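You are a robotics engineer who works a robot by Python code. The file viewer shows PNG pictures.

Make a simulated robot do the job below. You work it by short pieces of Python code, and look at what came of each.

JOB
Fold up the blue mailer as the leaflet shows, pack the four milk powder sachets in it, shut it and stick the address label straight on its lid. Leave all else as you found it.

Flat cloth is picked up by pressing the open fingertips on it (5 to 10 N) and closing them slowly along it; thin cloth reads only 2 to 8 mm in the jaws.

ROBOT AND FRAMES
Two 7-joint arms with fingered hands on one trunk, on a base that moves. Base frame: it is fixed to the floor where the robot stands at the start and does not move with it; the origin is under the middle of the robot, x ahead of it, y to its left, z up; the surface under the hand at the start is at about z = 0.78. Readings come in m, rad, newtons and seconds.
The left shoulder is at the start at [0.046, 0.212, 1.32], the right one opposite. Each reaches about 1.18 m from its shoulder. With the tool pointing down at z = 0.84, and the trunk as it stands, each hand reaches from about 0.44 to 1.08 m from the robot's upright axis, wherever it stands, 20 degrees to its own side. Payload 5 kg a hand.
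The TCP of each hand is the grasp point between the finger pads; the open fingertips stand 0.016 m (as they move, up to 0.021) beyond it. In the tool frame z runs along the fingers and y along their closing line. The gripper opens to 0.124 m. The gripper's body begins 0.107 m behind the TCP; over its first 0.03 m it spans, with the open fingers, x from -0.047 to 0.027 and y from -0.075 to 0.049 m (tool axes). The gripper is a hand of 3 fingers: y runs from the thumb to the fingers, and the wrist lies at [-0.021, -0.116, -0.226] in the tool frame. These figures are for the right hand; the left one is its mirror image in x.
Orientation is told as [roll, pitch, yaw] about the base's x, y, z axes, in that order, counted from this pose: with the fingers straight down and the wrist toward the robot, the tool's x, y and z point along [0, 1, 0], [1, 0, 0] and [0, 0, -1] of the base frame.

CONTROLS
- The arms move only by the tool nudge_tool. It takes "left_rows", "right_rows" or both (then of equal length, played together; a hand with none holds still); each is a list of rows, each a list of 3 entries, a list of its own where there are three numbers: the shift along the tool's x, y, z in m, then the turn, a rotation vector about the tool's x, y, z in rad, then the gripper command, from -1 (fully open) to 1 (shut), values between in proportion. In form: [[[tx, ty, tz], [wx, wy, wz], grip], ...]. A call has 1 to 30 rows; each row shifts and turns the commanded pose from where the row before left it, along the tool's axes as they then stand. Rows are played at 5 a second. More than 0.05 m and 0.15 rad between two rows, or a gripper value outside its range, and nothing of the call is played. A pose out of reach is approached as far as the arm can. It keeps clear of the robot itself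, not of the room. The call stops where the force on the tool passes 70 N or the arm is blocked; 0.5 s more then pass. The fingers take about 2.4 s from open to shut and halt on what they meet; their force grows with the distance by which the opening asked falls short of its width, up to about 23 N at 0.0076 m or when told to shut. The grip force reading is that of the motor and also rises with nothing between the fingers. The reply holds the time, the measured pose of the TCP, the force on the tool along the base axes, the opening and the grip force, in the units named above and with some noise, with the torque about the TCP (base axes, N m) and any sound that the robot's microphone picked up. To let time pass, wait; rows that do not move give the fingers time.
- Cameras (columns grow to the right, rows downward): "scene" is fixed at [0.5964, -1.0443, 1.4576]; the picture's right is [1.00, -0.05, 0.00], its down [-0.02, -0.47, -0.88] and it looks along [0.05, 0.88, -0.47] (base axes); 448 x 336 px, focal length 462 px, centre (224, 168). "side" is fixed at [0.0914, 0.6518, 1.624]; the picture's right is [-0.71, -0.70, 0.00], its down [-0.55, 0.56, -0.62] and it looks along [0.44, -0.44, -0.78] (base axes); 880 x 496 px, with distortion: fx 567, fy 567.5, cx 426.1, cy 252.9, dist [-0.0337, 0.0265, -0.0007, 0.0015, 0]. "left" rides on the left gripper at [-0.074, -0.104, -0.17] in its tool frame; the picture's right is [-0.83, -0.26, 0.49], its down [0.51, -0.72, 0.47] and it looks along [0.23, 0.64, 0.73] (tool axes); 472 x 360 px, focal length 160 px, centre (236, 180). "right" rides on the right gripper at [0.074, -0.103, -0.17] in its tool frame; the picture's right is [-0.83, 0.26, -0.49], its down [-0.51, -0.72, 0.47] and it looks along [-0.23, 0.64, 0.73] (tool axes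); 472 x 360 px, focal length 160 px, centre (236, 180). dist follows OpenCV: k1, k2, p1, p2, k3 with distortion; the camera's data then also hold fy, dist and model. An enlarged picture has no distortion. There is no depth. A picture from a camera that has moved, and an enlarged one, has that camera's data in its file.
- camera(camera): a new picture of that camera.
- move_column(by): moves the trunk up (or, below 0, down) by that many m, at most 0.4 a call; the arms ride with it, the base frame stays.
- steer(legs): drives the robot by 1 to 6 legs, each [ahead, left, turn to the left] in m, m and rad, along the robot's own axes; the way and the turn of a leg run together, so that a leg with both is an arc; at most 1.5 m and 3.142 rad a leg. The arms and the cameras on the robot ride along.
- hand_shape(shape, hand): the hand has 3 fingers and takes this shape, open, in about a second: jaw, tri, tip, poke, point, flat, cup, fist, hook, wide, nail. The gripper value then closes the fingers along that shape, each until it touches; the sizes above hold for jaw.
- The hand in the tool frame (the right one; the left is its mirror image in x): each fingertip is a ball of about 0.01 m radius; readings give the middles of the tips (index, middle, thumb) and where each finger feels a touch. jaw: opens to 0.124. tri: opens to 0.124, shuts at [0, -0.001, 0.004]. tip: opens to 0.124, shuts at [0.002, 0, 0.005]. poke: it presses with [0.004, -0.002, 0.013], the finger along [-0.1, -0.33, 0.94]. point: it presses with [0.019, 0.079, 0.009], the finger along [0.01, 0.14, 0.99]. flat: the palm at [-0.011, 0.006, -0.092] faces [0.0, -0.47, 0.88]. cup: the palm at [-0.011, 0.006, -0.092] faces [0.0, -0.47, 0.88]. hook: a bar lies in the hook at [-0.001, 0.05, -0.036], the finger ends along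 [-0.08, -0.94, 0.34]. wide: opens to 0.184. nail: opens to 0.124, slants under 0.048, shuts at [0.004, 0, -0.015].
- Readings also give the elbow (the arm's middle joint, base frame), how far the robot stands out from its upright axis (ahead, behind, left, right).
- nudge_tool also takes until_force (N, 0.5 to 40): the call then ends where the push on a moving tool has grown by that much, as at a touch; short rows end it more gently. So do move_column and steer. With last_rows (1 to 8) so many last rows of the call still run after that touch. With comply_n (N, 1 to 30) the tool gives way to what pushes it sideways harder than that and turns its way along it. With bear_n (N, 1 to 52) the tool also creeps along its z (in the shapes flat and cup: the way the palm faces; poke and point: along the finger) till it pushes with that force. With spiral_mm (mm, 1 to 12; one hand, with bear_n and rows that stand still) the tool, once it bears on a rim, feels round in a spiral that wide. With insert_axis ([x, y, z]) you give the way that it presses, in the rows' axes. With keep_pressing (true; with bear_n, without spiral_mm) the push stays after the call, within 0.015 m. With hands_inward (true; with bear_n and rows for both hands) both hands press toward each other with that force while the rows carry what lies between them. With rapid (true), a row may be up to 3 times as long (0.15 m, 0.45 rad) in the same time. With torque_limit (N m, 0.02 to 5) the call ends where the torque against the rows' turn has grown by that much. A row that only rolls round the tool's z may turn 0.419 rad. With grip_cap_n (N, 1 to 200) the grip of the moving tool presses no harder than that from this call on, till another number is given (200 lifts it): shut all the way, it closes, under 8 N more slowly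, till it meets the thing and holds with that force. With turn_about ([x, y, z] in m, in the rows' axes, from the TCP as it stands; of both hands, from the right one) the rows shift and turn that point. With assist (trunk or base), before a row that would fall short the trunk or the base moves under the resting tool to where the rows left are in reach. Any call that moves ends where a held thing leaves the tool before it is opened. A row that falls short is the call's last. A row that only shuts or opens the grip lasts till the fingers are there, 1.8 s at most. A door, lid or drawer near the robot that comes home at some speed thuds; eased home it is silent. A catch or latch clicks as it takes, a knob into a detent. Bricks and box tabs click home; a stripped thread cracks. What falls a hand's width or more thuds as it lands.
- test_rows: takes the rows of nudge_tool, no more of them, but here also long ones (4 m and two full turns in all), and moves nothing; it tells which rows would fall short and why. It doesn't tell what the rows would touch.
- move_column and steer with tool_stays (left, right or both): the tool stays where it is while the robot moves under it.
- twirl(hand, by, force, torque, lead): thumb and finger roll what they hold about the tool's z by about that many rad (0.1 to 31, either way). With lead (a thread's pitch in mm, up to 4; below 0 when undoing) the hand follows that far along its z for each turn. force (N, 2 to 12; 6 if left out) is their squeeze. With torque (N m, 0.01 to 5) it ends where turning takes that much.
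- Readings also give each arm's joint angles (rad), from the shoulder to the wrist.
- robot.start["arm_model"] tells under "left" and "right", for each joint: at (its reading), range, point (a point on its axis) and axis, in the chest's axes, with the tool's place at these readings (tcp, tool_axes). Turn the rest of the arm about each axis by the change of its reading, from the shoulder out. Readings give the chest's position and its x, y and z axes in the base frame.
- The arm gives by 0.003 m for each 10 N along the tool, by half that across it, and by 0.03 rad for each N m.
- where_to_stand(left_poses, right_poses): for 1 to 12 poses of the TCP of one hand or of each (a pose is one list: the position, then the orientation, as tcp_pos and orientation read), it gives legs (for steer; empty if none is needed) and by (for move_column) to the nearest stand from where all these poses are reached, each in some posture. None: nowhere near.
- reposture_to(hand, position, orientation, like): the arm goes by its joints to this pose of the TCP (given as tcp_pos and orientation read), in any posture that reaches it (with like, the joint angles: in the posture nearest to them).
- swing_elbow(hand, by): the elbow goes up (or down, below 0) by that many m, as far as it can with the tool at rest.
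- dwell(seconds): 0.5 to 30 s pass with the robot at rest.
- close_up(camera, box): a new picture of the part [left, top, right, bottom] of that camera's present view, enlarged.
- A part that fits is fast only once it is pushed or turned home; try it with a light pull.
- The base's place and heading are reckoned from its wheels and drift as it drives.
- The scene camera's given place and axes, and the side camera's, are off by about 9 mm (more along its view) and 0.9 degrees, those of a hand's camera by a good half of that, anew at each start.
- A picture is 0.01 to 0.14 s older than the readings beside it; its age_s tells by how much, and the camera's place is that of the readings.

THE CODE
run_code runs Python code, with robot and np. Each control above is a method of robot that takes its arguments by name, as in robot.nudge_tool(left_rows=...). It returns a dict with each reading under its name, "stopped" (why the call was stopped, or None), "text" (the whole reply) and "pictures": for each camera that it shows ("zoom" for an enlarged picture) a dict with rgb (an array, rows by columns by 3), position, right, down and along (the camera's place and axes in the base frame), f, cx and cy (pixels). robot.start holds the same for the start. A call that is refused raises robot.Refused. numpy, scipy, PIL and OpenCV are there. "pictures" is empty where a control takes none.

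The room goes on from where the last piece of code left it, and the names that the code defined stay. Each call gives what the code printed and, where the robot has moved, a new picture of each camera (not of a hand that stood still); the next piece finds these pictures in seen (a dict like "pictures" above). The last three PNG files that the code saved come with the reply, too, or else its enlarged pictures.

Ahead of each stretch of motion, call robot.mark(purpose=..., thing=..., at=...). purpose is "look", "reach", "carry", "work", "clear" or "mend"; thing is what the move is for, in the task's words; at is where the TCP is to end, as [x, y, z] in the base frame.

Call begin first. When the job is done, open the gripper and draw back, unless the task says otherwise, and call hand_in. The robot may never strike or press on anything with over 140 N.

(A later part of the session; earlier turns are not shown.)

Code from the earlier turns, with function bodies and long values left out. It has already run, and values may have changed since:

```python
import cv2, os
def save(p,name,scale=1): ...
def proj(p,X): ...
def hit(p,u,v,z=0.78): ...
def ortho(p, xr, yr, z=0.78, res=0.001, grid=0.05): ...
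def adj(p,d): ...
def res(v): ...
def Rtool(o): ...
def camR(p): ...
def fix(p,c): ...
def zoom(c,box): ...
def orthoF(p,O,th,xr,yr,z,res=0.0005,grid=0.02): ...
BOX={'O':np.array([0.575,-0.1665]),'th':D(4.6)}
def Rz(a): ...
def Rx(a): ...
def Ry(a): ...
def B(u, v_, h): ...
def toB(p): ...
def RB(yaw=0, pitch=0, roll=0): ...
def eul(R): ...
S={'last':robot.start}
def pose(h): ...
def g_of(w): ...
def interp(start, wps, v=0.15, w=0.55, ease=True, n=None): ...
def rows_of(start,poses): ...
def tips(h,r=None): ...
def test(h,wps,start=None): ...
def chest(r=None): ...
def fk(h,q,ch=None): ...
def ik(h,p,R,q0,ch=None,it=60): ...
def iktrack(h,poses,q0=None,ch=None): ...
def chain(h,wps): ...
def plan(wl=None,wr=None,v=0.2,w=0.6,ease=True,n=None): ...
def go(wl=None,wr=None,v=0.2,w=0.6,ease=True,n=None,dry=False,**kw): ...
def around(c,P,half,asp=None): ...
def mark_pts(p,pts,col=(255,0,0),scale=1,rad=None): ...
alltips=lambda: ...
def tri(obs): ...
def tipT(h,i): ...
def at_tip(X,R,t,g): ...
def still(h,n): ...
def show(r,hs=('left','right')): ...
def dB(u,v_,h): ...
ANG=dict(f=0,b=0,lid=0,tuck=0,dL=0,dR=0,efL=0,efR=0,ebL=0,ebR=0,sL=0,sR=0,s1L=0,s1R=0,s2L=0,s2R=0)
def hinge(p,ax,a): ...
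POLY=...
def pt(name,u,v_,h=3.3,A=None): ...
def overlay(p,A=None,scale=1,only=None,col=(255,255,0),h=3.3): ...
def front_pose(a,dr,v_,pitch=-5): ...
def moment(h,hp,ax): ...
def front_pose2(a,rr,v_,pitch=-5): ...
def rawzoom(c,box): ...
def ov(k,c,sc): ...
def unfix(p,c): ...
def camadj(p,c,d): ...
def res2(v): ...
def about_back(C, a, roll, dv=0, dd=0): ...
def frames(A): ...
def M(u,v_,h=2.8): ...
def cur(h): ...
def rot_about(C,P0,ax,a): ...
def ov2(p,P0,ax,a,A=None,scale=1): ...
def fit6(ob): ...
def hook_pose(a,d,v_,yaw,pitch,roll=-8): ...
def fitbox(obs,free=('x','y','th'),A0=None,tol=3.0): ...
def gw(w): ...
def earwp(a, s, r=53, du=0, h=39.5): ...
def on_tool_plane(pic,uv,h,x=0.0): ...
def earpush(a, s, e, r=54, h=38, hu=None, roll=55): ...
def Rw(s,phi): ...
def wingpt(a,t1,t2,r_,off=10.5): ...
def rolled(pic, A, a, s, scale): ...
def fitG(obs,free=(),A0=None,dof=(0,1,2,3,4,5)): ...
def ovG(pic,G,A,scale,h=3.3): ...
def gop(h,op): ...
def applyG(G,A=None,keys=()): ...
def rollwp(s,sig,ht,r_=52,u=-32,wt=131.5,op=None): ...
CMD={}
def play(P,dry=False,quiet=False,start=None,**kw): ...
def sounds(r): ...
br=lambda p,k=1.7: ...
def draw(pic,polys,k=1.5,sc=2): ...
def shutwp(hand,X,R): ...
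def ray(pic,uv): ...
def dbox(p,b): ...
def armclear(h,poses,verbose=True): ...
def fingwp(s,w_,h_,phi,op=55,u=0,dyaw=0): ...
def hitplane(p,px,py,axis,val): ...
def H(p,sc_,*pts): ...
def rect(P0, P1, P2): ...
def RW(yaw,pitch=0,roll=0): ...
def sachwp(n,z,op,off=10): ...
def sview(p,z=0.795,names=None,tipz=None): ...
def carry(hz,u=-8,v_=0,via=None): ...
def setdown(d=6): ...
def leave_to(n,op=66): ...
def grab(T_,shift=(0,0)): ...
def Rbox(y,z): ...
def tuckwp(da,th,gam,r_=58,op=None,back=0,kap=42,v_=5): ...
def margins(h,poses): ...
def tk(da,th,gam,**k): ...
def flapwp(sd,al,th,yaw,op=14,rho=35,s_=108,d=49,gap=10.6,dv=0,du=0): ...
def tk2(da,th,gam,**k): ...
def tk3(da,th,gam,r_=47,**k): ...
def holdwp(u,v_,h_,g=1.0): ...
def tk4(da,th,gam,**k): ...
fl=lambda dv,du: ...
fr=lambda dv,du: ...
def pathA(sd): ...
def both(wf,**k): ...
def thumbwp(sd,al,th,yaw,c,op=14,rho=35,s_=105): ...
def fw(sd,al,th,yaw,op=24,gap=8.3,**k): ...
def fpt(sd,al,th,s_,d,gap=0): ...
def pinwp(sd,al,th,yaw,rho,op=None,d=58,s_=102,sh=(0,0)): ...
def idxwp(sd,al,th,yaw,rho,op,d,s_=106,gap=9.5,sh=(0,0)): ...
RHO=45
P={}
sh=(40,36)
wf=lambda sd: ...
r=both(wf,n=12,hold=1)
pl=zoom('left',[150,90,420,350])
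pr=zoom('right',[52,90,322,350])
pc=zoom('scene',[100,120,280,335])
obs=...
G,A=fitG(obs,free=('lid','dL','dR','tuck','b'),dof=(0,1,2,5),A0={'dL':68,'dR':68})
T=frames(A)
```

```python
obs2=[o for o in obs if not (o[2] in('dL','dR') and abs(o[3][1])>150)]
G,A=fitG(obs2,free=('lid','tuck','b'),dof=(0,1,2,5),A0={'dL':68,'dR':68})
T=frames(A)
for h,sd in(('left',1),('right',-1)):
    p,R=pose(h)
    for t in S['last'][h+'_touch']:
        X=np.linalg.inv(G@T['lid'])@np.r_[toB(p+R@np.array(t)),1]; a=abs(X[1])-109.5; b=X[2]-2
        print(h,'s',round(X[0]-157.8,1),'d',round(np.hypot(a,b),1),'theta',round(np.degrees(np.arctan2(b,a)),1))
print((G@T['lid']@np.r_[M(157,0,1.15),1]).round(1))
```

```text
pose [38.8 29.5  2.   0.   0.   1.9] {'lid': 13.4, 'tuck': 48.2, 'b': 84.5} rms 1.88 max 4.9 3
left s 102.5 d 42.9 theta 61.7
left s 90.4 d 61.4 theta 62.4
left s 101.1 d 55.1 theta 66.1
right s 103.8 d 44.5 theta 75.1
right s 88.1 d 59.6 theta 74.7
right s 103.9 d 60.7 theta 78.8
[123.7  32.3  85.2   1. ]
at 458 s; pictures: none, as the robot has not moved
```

```python
applyG(G,A,('lid','tuck','b')); H0=np.array([84.5,0,85.0]); print(BOX); show(S['last'])
def handpts(h,P):
    p,R,g=P; op=max((1-g)*62,-8); sx=1 if h=='left' else -1; out=[]
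    def chain(nm,L):
        for (a,ra),(b,rb) in zip(L,L[1:]):
            for t in np.linspace(0,1,6): out.append((nm,np.array(a)*(1-t)+np.array(b)*t,ra*(1-t)+rb*t))
    for nm,x in(('index',-8.5*sx),('middle',16*sx)):
        chain(nm,[((x,op/2+9.4,4.8),9.5),((x,op/2+21,-13),11),((x,42+0.33*op,-44),12.5),((x,35,-102),13)])
    chain('thumb',[((0,-op/2-11.4,3.5),11),((0,-op/2-21,-19),13),((0,-op*0.35-31,-52),15),((0,-42,-100),20)])
    chain('body',[((10*sx,15,-120),36),((16*sx,-60,-175),42),((21*sx,-116,-226),62)])
    chain('cam',[((-20*sx,-80,-175),8),((-74*sx,-104,-175),24)])
    return [(nm,toB(p+R@(c/1000)),r_) for nm,c,r_ in out]
def clear(h,P,A,panels=('lid','tuck','dL','dR','f','b','sL','s1L','s2L','sR','s1R','s2R'),lim=14):
    T=frames({**ANG,**A}); res={}
    for n in panels:
        Ti=np.linalg.inv(T[n]); poly=np.array(POLY[n],np.float32)
        for nm,c,r_ in handpts(h,P):
            x=Ti@np.r_[c-np.array([0,0,2.0]),1]; e=min(cv2.pointPolygonTest(poly,(float(x[0]),float(x[1])),True),0)
            d=np.hypot(e,max(abs(x[2]-1.15)-1.15,0))-r_
            res[(nm,n)]=min(res.get((nm,n),99),d)
    return {f'{a}-{b}':round(v_) for (a,b),v_ in res.items() if v_<lim}
def Aof(al,thf,tk_=46): return {'lid':180-ANG['b']-al,'dL':thf,'dR':thf,'tuck':tk_}
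steps=[(82,80,44,12,43),(82,90,40,26,41),(82,98,35,36,38),(70,98,30,36,37.5),(58,98,23,36,36.5),(46,98,15,36,35),(40,98,12,36,34.5)]
for al,th,yw,op,d in steps:
    P=idxwp(1,al,th,yw,RHO,op,d,s_=103.5); print(al,th,yw,toB(P[0]).round(0),clear('left',P,Aof(al,th)))
margins('left',[idxwp(1,al,th,yw,RHO,op,d,s_=103.5) for al,th,yw,op,d in steps]); margins('right',[idxwp(-1,al,th,yw,RHO,op,d,s_=103.5) for al,th,yw,op,d in steps])
```

```text
{'O': array([ 0.56999037, -0.21681282]), 'th': np.float64(-0.13055293711854846)}
t 457.7 stopped: None
  left box [ 23.9 136.1 179.3] ori [-45.1   0.   37. ] F(box) [-0.9  5.8  2. ] w 0.0015 gf 15.2 idx [ 34.6 134.9 181.9] thumb [ 17.4 124.4 178.5]
    touch [[32.6, 129.8, 181.4], [17.7, 137.9, 167.1], [20.3, 131.8, 178.2]]
  right box [  14.7 -125.3  178.9] ori [ 45.1  -0.1 -56.1] F(box) [ 0.4 -6.7  0.3] w 0.0013 gf 14.9 idx [  29.  -127.8  182.2] thumb [  10.7 -114.8  177. ]
    touch [[27.2, -120.9, 182.0], [15.0, -125.2, 164.4], [10.8, -121.3, 179.8]]
82 80 44 [ 12. 122. 179.] {'index-dL': -2, 'middle-dL': 8, 'thumb-dL': 0}
82 90 40 [  6. 112. 179.] {'index-dL': -2, 'middle-dL': 11, 'thumb-dL': 6}
82 98 35 [  4. 106. 179.] {'index-dL': -2, 'middle-dL': 14, 'thumb-dL': 11}
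70 98 30 [-15. 108. 166.] {'index-dL': -2, 'thumb-dL': 8}
58 98 23 [-31. 112. 150.] {'index-dL': -2, 'thumb-dL': 7}
46 98 15 [-42. 116. 132.] {'index-dL': -2, 'thumb-dL': 12}
40 98 12 [-46. 118. 122.] {'index-dL': -2, 'middle-sL': 13, 'middle-s1L': 12}
   [ 12. 122. 179.] q [ 1.27  0.51 -1.68  2.11  0.05 -1.49  2.63] min margin 0.37 6 err 0.0 elbow [0.4  0.41 1.15] wrist [ 0.4  -0.03  1.1 ]
   [  6. 112. 179.] q [ 1.28  0.52 -1.7   2.11  0.05 -1.43  2.61] min margin 0.4 6 err 0.0 elbow [0.4  0.42 1.16] wrist [ 0.4  -0.02  1.1 ]
   [  4. 106. 179.] q [ 1.3   0.54 -1.71  2.12  0.05 -1.34  2.57] min margin 0.4 3 err 0.0 elbow [0.4  0.43 1.17] wrist [ 0.4  -0.01  1.1 ]
   [-15. 108. 166.] q [ 1.3   0.58 -1.74  2.14  0.02 -1.25  2.54] min margin 0.37 3 err 0.0 elbow [0.39 0.45 1.17] wrist [0.39 0.01 1.09]
   [-31. 112. 150.] q [ 1.3   0.63 -1.78  2.14 -0.   -1.1   2.5 ] min margin 0.37 3 err 0.0 elbow [0.38 0.47 1.17] wrist [0.4  0.04 1.07]
   [-42. 116. 132.] q [ 1.31  0.68 -1.83  2.11 -0.02 -0.91  2.45] min margin 0.4 3 err 0.0 elbow [0.37 0.48 1.18] wrist [0.41 0.06 1.06]
   [-46. 118. 122.] q [ 1.32  0.69 -1.84  2.1  -0.04 -0.84  2.43] min margin 0.42 3 err 0.0 elbow [0.37 0.49 1.19] wrist [0.41 0.07 1.05]
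   [  12. -122.  179.] q [ 0.21  1.28 -0.57  2.28  0.01 -1.    2.43] min margin 0.23 3 err 0.0 elbow [ 0.05 -0.66  1.21] wrist [ 0.36 -0.36  1.1 ]
   [   6. -112.  179.] q [ 0.21  1.29 -0.58  2.28  0.01 -0.93  2.4 ] min margin 0.23 3 err 0.0 elbow [ 0.05 -0.67  1.21] wrist [ 0.35 -0.36  1.1 ]
   [   4. -106.  179.] q [ 0.21  1.33 -0.59  2.27  0.03 -0.83  2.37] min margin 0.24 3 err 0.0 elbow [ 0.05 -0.67  1.23] wrist [ 0.36 -0.37  1.1 ]
   [ -15. -108.  166.] q [ 0.15  1.38 -0.59  2.26 -0.03 -0.71  2.4 ] min margin 0.25 3 err 0.0 elbow [ 0.05 -0.68  1.25] wrist [ 0.34 -0.39  1.09]
   [ -31. -112.  150.] q [ 0.11  1.43 -0.59  2.22 -0.09 -0.54  2.42] min margin 0.29 3 err 0.0 elbow [ 0.04 -0.68  1.27] wrist [ 0.34 -0.42  1.07]
   [ -42. -116.  132.] q [ 0.09  1.44 -0.61  2.15 -0.13 -0.36  2.39] min margin 0.36 3 err 0.0 elbow [ 0.04 -0.68  1.28] wrist [ 0.34 -0.44  1.06]
   [ -46. -118.  122.] q [ 0.1   1.44 -0.62  2.12 -0.14 -0.29  2.37] min margin 0.39 3 err 0.0 elbow [ 0.04 -0.68  1.28] wrist [ 0.34 -0.45  1.05]
at 458 s; pictures: none, as the robot has not moved
```

```python
iw=lambda sd,al,th,yw,op,d: idxwp(sd,al,th,yw,RHO,op,d,s_=103.5,gap=9.0)
wf=lambda sd:[iw(sd,82,76 if sd>0 else 82,44,12,43),iw(sd,82,89,40,26,41),iw(sd,82,98,35,36,38)]
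robot.mark(purpose='work',thing='dust flaps of the lid',at=wf(1)[-1][0].tolist())
r=both(wf,n=9,hold=1); sounds(r); print(r['left_wrist_torque'],r['right_wrist_torque'])
pl=zoom('left',[150,90,420,350]); save(br(pl,1.4),'b.png',2)
pr=zoom('right',[52,90,322,350]); save(br(pr,1.4),'c.png',2)
pc=zoom('scene',[100,120,280,335]); save(pc,'a.png',2)
```

```text
t 460.2 stopped: None
  left box [  1.6 105.2 178.5] ori [-45.2  -0.2  27.8] F(box) [-1.3  3.5  1.8] w 0.0389 gf 0.0 idx [ 32.4 114.3 181.1] thumb [-21.   86.8 176.2]
    touch [[40.5, 106.8, 177.3], None, None]
  right box [   1.8 -106.2  178.8] ori [ 45.   -0.2 -42.9] F(box) [-0.7 -2.4  0.7] w 0.0394 gf 0.1 idx [  35.  -116.8  182.1] thumb [-19.8 -87.1 175.9]
    touch [[42.4, -109.0, 176.8], None, None]
[0.04, -0.07, 0.07] [0.0, 0.02, -0.09]
at 461 s; pictures: scene, right, left, side, b.png, c.png, a.png
```

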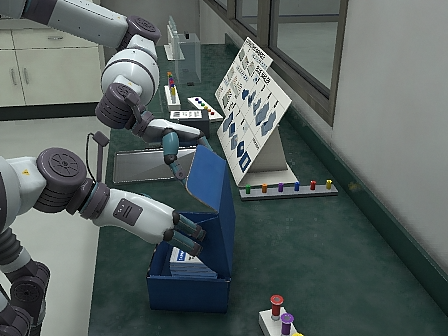

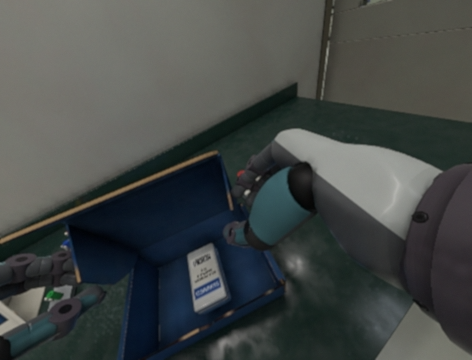

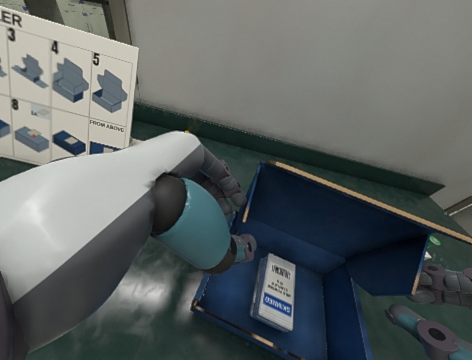

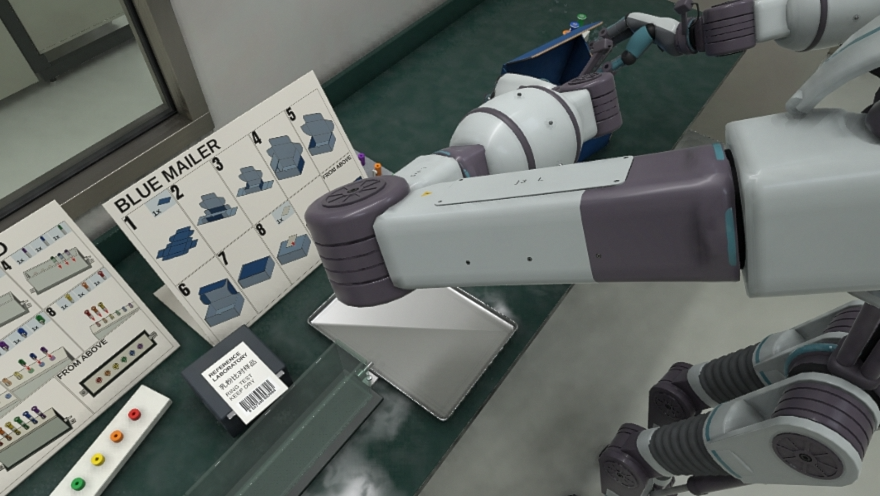

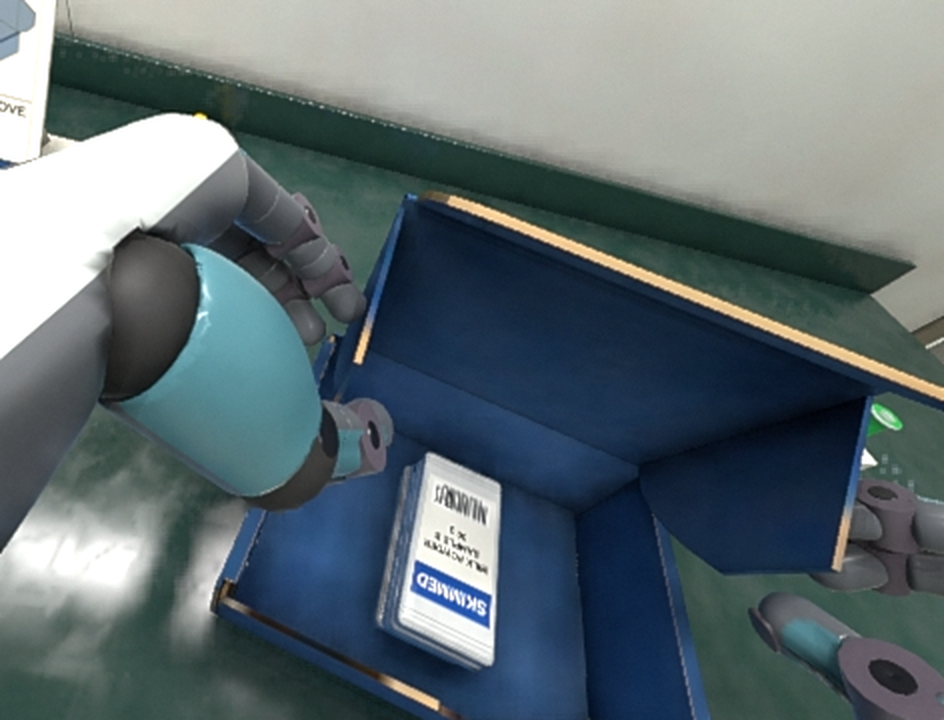

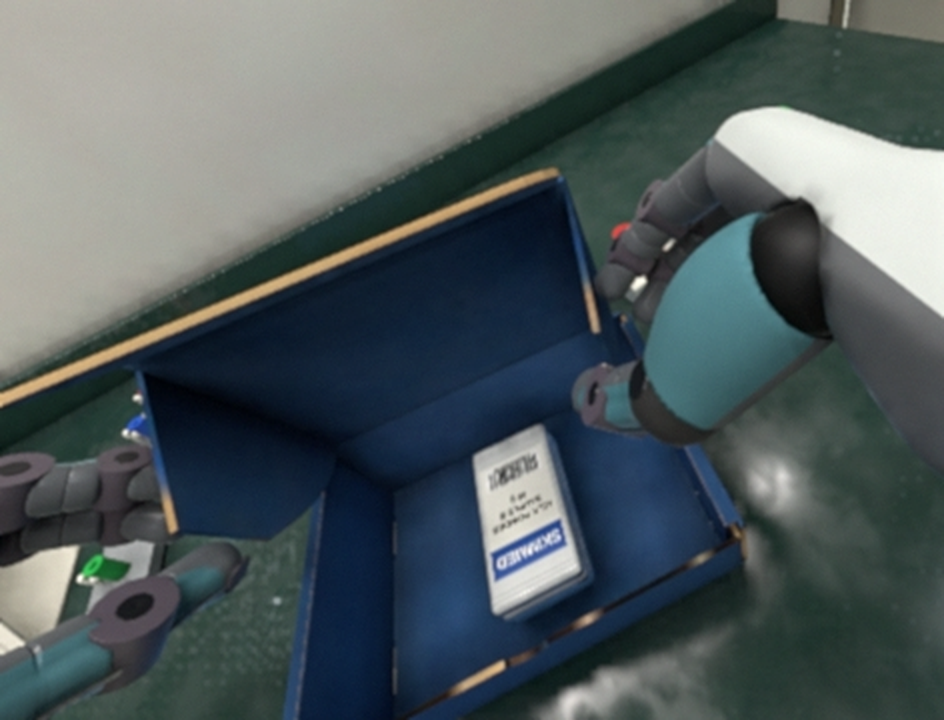

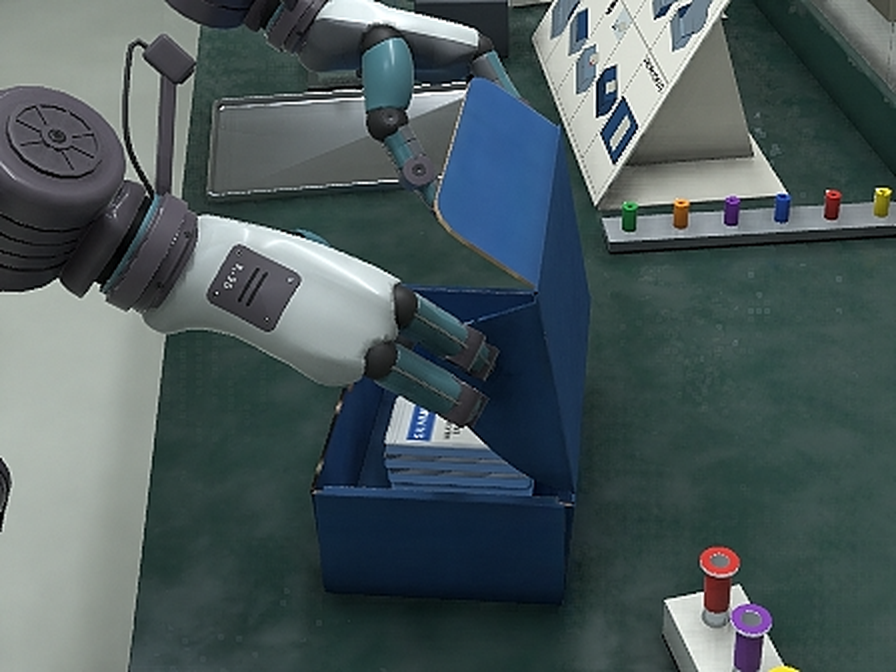

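```python
obs=[(pc,2,'lid',M(305,107,0),(560,125)),(pc,2,'lid',M(305,-107,0),(537,290)),(pc,2,'floor',M(77,-121,0),(561,605)),(pc,2,'floor',M(-77,-121,0),(323,589)),(pc,2,'f',M(-156,-117),(313,491)),(pc,2,'b',M(157,-117,0),(576,503)),
(pl,2,'f',M(-156,117),(215,606)),(pl,2,'lid',M(157,-109),(640,465)),(pl,2,'dL',M(274,181,1.15),(358,362)),(pl,2,'dR',M(274,-181,1.15),(836,569)),(pl,2,'dR',M(223,-181),(724,574)),(pl,2,'dR',M(299,-109,1.15),(869,399)),(pl,2,'dL',M(299,109,1.15),(405,205)),
(pr,2,'f',M(-156,-117),(742,533)),(pr,2,'lid',M(157,109),(334,444)),(pr,2,'dR',M(274,-181,1.15),(596,332)),(pr,2,'dL',M(274,181,1.15),(173,532)),(pr,2,'dL',M(223,181),(262,540)),(pr,2,'dL',M(299,109,1.15),(140,374)),(pr,2,'dR',M(299,-109,1.15),(563,182))]
G,A=fitG(obs,free=('lid','dL','dR','b'),dof=(0,1,2,5),A0={'dL':95,'dR':95})
save(ovG(pc,G,A,2),'a.png'); save(ovG(pl,G,A,2),'b.png'); save(ovG(pr,G,A,2),'c.png')
T=frames(A)
for h,sd in(('left',1),('right',-1)):
    p,R=pose(h); t=S['last'][h+'_touch'][0]; print(t, S['last'][h+'_fingertips'][0])
    X=np.linalg.inv(G@T['lid'])@np.r_[toB(p+R@np.array(t)),1]; a=abs(X[1])-109.5; b=X[2]-2
    print(h,'s',round(X[0]-157.8,1),'d',round(np.hypot(a,b),1),'theta',round(np.degrees(np.arctan2(b,a)),1))
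```

```text
pose [ 4.6 -2.8  0.5  0.   0.   1.3] {'lid': 14.7, 'dL': 96.4, 'dR': 102.4, 'b': 84.6} rms 1.75 max 4.2 11
[-0.014, 0.0326, 0.016] [-0.0091, 0.0304, 0.0056]
left s 99.9 d 30.0 theta 91.4
[0.0135, 0.0347, 0.0164] [0.0097, 0.0332, 0.0052]
right s 99.9 d 33.2 theta 94.3
at 461 s; pictures: a.png, b.png, c.png
```

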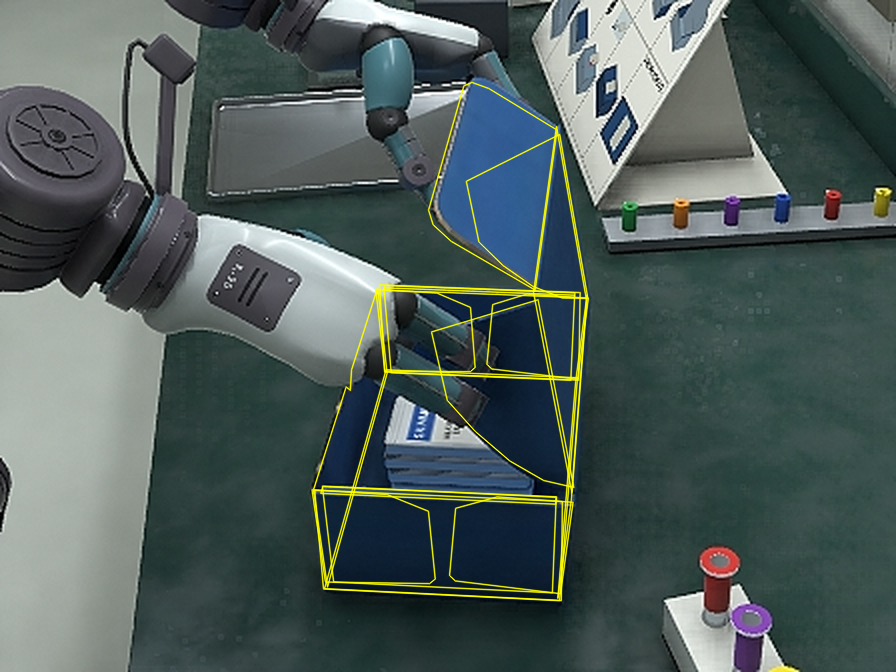

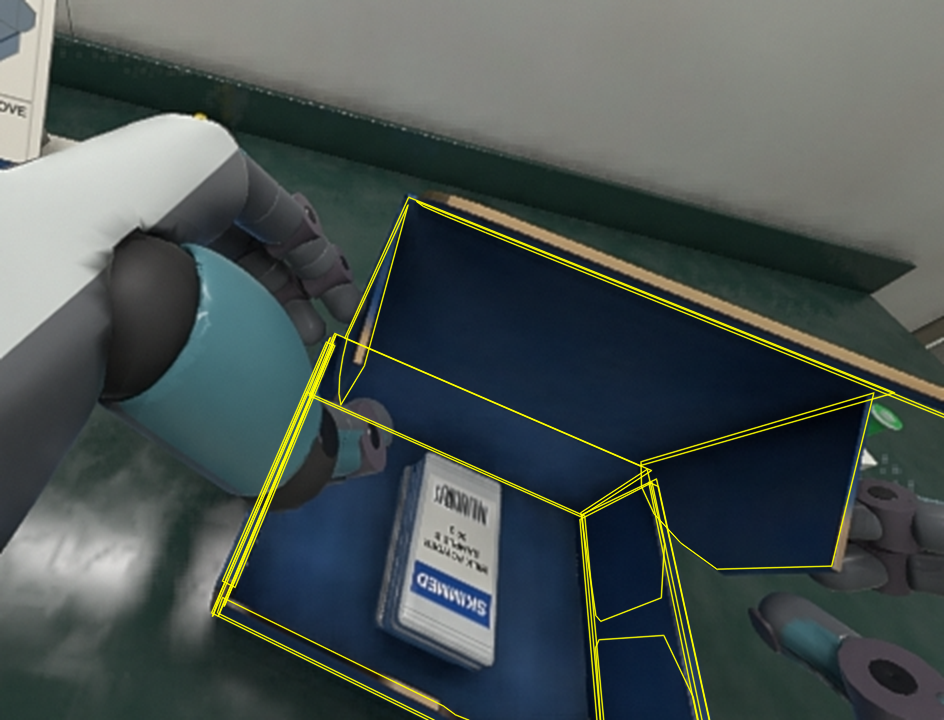

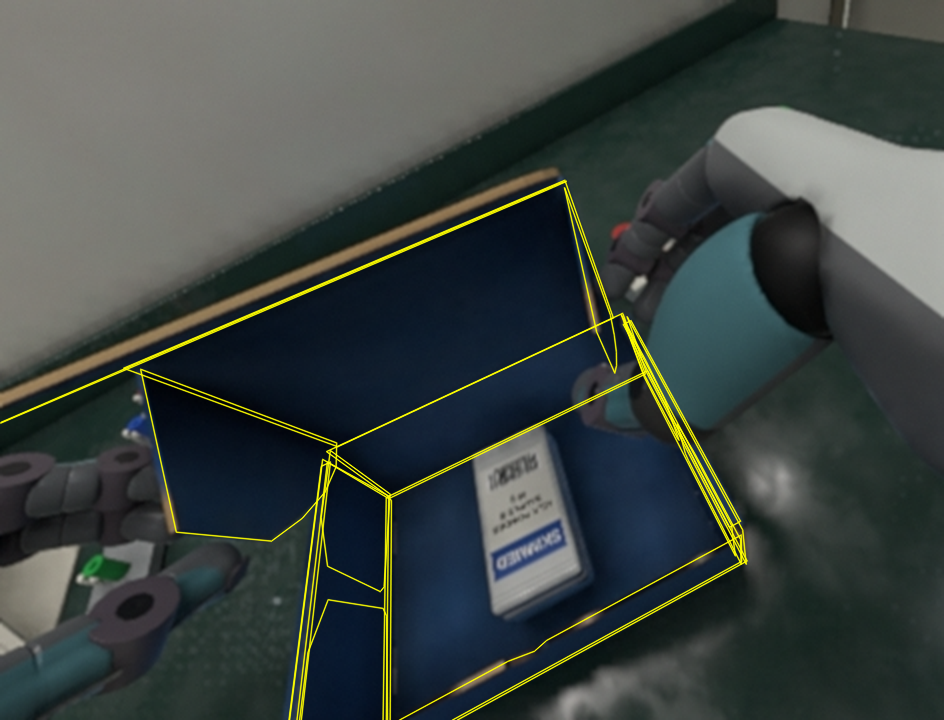

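```python
applyG(G,A,('lid','b')); show(S['last'])
iw=lambda sd,al,th,yw,op,d: idxwp(sd,al,th,yw,RHO,op,d,s_=103.5,gap=9.0)
wf=lambda sd:[iw(sd,75,98,20,36,39),iw(sd,64,98,10,36,39),iw(sd,53,98,6,36,39)]
for al,yw in((75,20),(64,10),(53,6)): print(clear('left',iw(1,al,98,yw,36,39),Aof(al,98)))
robot.mark(purpose='work',thing='lid of the blue mailer',at=wf(1)[-1][0].tolist())
r=both(wf,n=11,hold=1); sounds(r); print(r['left_wrist_torque'],r['right_wrist_torque'])
pl=zoom('left',[150,90,420,350]); save(br(pl,1.4),'b.png',2)
pr=zoom('right',[52,90,322,350]); save(br(pr,1.4),'c.png',2)
pc=zoom('scene',[100,120,280,335]); save(pc,'a.png',2)
```

```text
t 460.2 stopped: None
  left box [ -0.5 108.1 178.5] ori [-45.2  -0.2  27.8] F(box) [-1.2  3.5  1.8] w 0.0389 gf 0.0 idx [ 30.5 116.5 181.1] thumb [-23.5  90.2 176.2]
    touch [[38.4, 108.8, 177.3], None, None]
  right box [  -5.1 -103.2  178.8] ori [ 45.   -0.2 -42.9] F(box) [-0.7 -2.4  0.7] w 0.0394 gf 0.1 idx [  27.8 -114.6  182.1] thumb [-26.3 -83.7 175.9]
    touch [[35.4, -107.0, 176.8], None, None]
{'index-dL': -3, 'thumb-dL': 12}
{'index-dL': -3, 'thumb-dL': 13}
{'index-dL': -3}
t 463.9 stopped: None
  left box [-39.  117.5 140.9] ori [-45.   -0.2  -0.1] F(box) [0.4 0.2 1. ] w 0.0365 gf 0.1 idx [-11.2 110.5 144. ] thumb [-67.8 112.5 138.6]
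    touch [[-7.9, 98.7, 138.8], None, None]
  right box [ -36.8 -120.1  140.5] ori [ 45.   -0.1 -12.2] F(box) [0.5 0.3 0.3] w 0.0368 gf 0.0 idx [  -6.9 -113.7  143.2] thumb [ -65.  -114.1  137.6]
    touch [[-4.3, -102.1, 138.8], None, None]
[0.01, -0.04, 0.0] [-0.03, 0.01, 0.02]
at 464 s; pictures: scene, right, left, side, b.png, c.png, a.png
```

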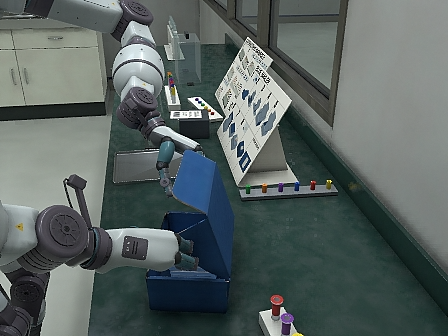

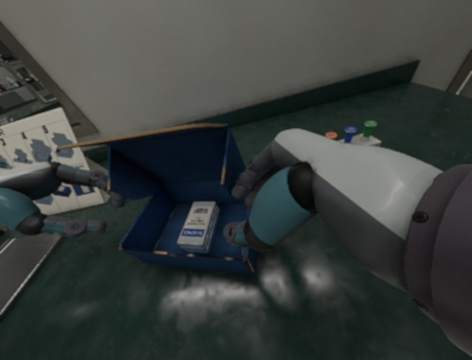

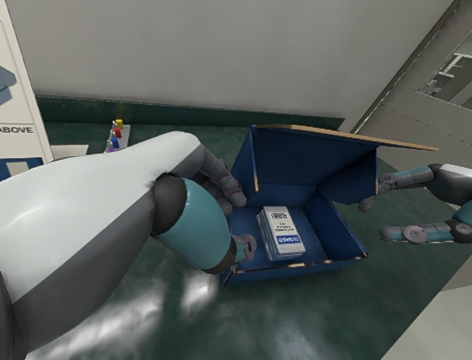

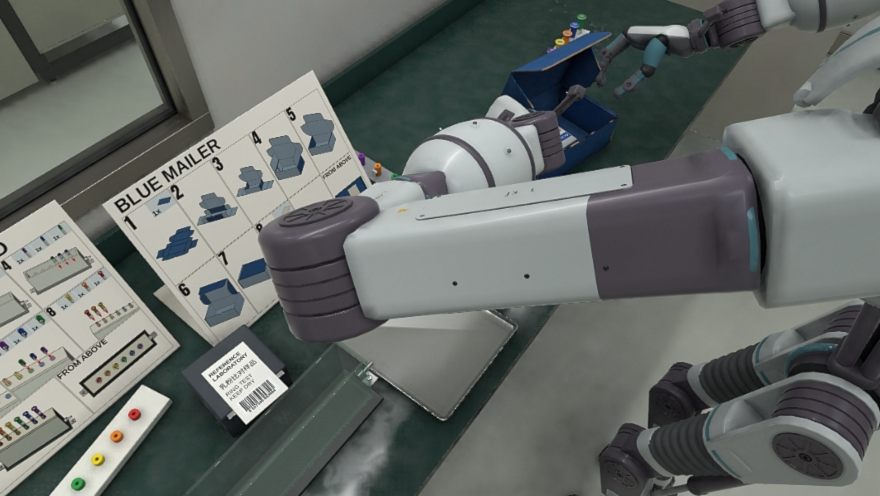

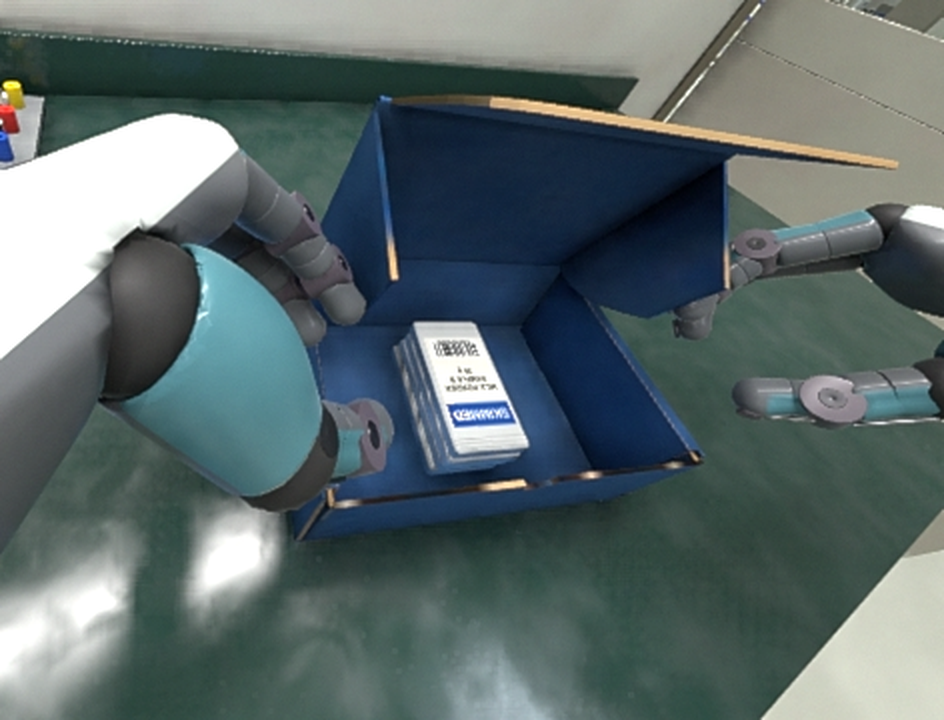

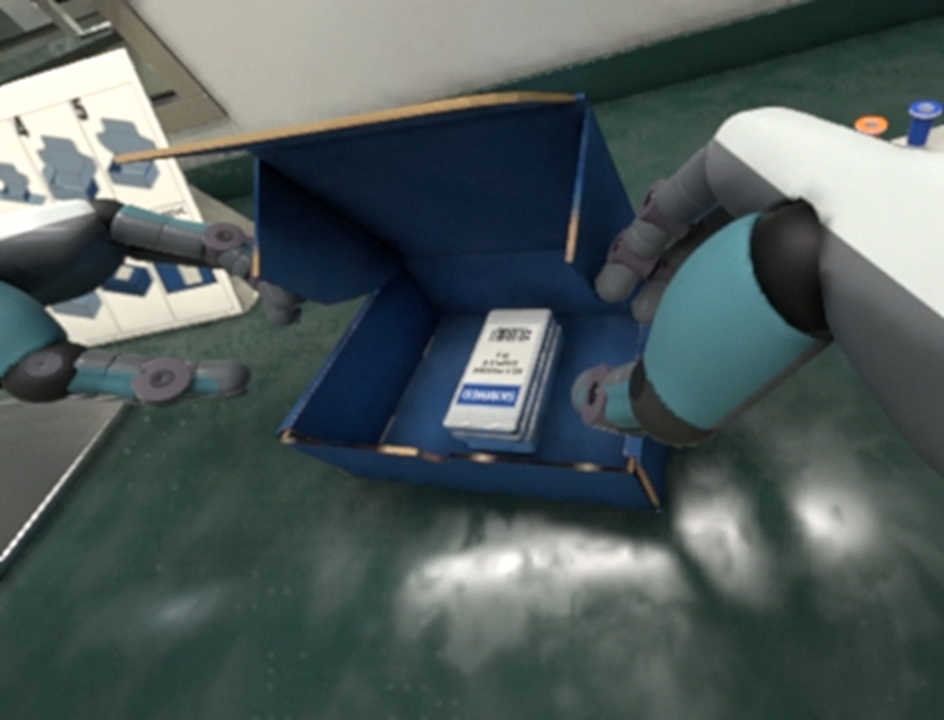

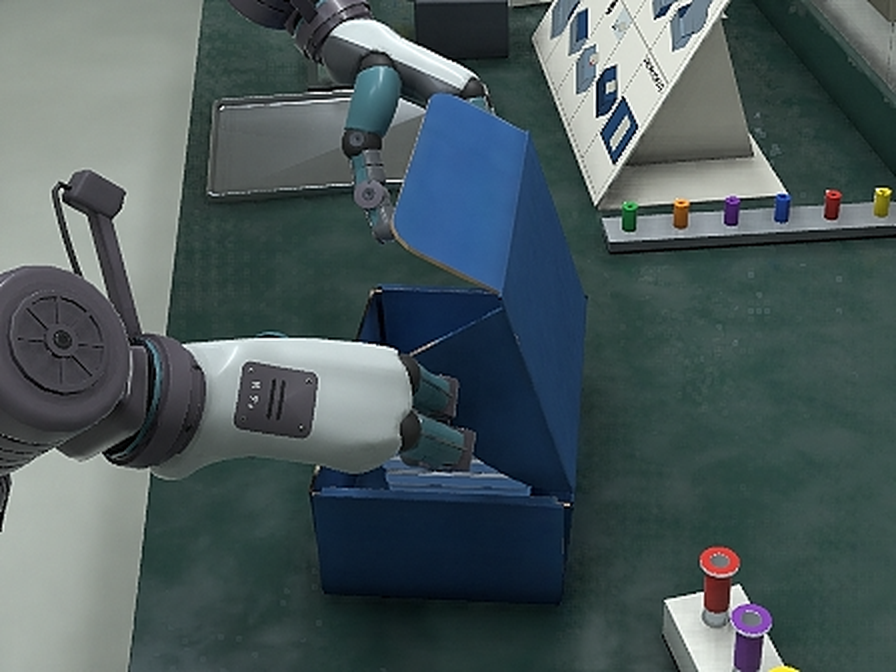

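```python
pc=zoom('scene',[100,120,280,335]); pl=zoom('left',[150,90,420,350]); pr=zoom('right',[52,90,322,350])
ps=around('side',B(0,0,100),130)
save(br(pc,1.3),'a.png',2); save(br(ps,1.3),'b.png',1.5)
save(np.hstack([br(pl,1.3),br(pr,1.3)]),'c.png',2)
print(pc['rgb'].shape,ps['rgb'].shape,pl['rgb'].shape)
show(S['last'])
```

```text
(336, 448, 3) (497, 880, 3) (360, 472, 3)
t 463.9 stopped: None
  left box [-39.  117.5 140.9] ori [-45.   -0.2  -0.1] F(box) [0.4 0.2 1. ] w 0.0365 gf 0.1 idx [-11.2 110.5 144. ] thumb [-67.8 112.5 138.6]
    touch [[-7.9, 98.7, 138.8], None, None]
  right box [ -36.8 -120.1  140.5] ori [ 45.   -0.1 -12.2] F(box) [0.5 0.3 0.3] w 0.0368 gf 0.0 idx [  -6.9 -113.7  143.2] thumb [ -65.  -114.1  137.6]
    touch [[-4.3, -102.1, 138.8], None, None]
at 464 s; pictures: a.png, b.png, c.png
```

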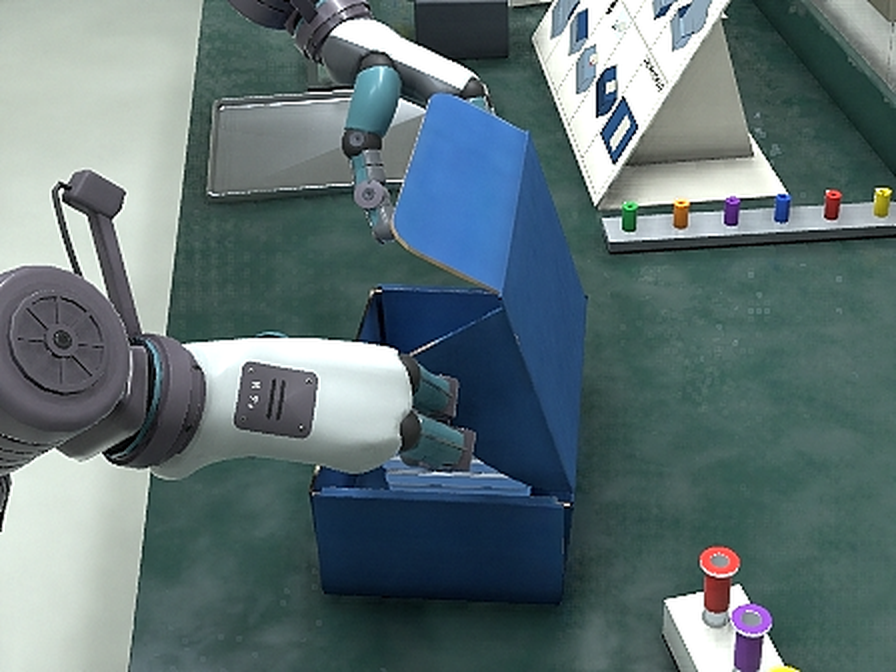

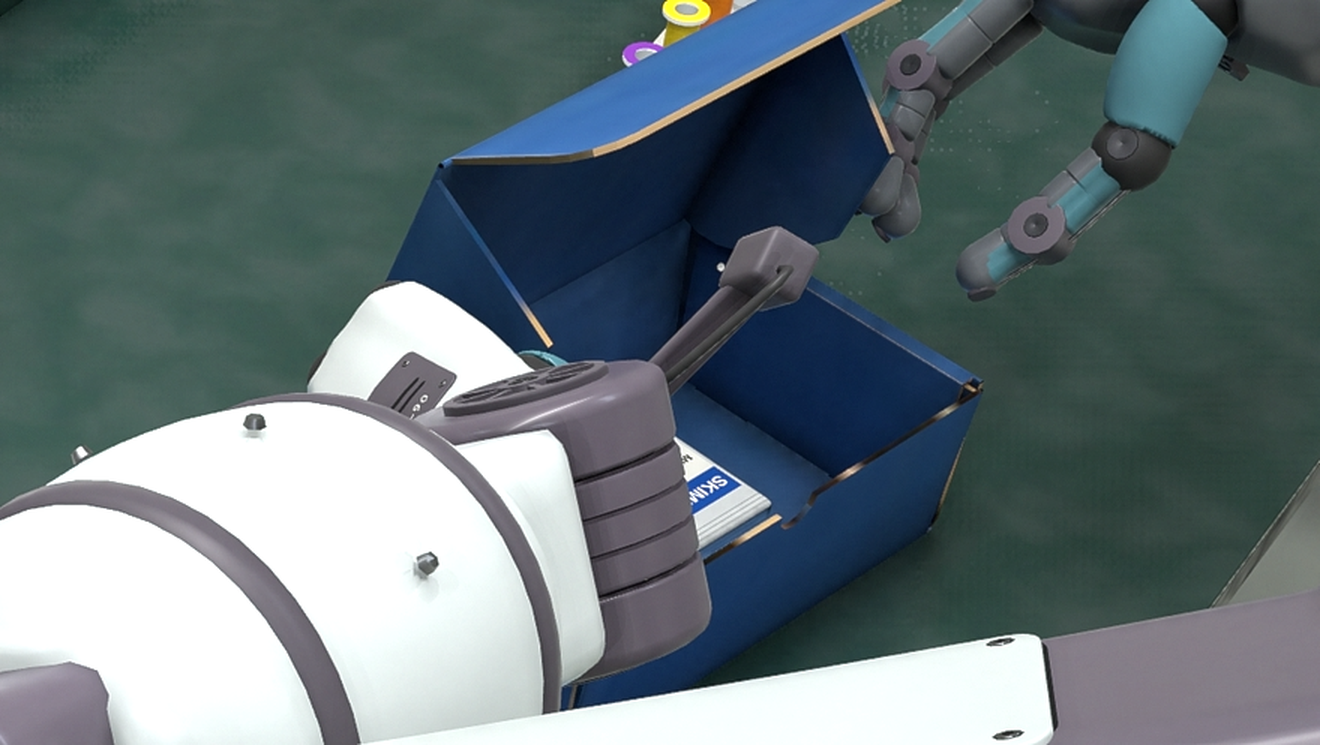

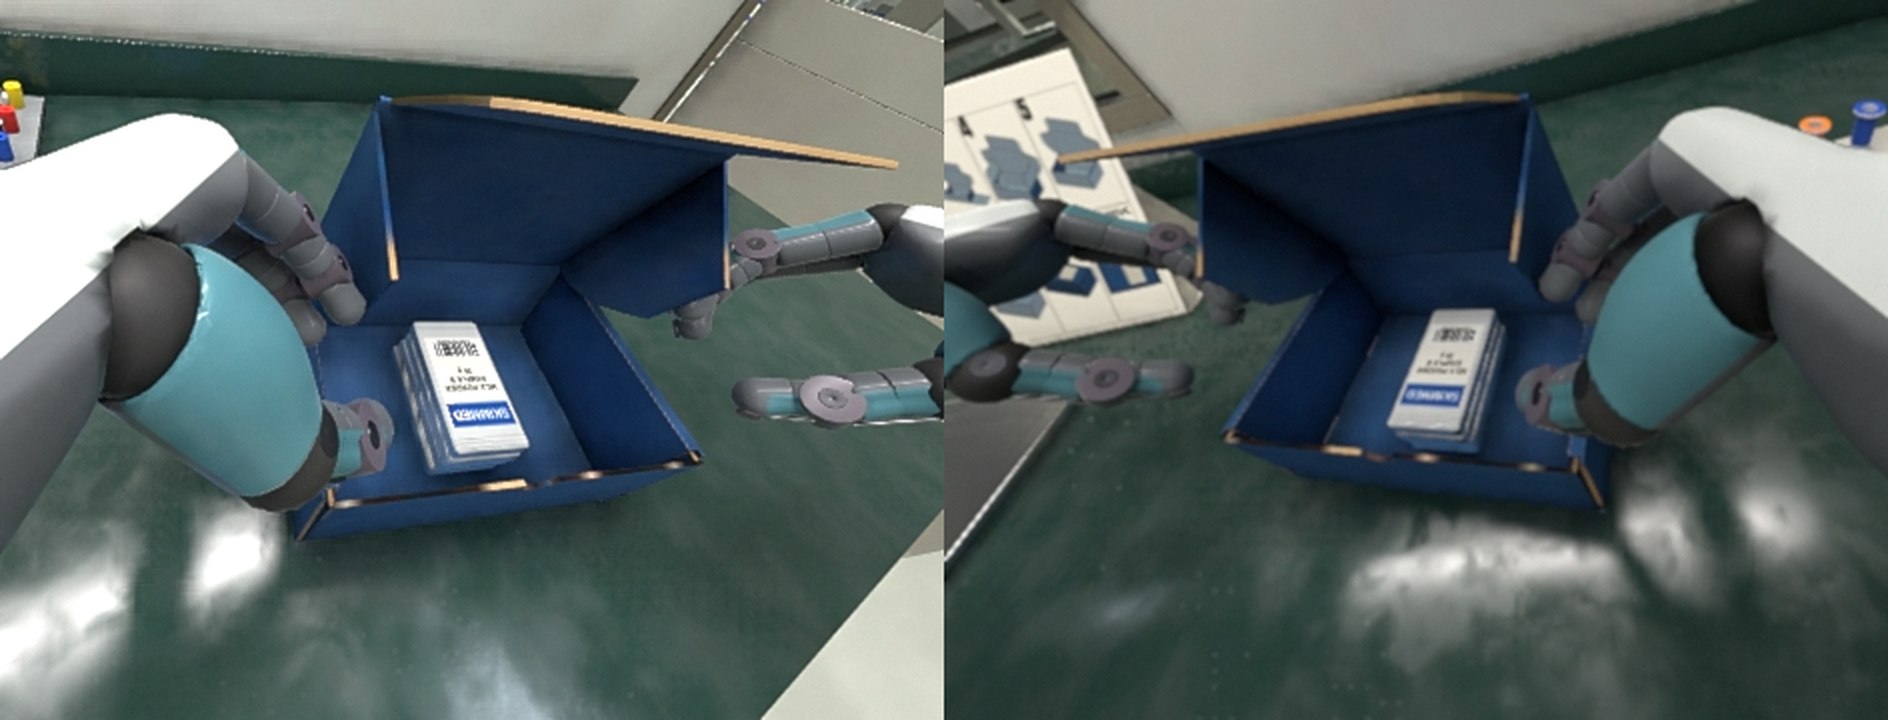

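```python
obs=[(pc,2,'lid',M(305,109,0.5),(527,131)),(pc,2,'lid',M(305,-109,0.5),(501,293)),(pc,2,'floor',M(77,-120,0),(561,605)),(pc,2,'floor',M(-77,-120,0),(323,592)),
(pl,2,'dL',M(274,181,1.6),(395,279)),(pl,2,'dR',M(274,-181,1.6),(727,288)),(pl,2,'dR',M(223,-181,1.6),(646,317)),(pr,2,'dR',M(274,-181,1.6),(570,261)),(pr,2,'dL',M(274,181,1.6),(256,277)),
(pl,2,'lid',M(305,109,1.6),(384,100)),(pr,2,'lid',M(305,-109,1.6),(583,97))]
G,A=fitG(obs,free=('lid','dL','dR'),A0={'lid':25,'dL':98,'dR':98},dof=(0,1,5))
print('alpha',180-A['b']-A['lid'])
save(ovG(pc,G,A,2),'a.png'); save(np.hstack([ovG(pl,G,A,2),ovG(pr,G,A,2)]),'c.png'); save(ovG(ps,G,A,1.5),'b.png')
```

```text
pose [-1.  -0.1  0.   0.   0.   0.6] {'lid': 22.5, 'dL': 97.7, 'dR': 98.7} rms 1.05 max 2.3 1
alpha 72.93424965605084
at 464 s; pictures: a.png, c.png, b.png
```

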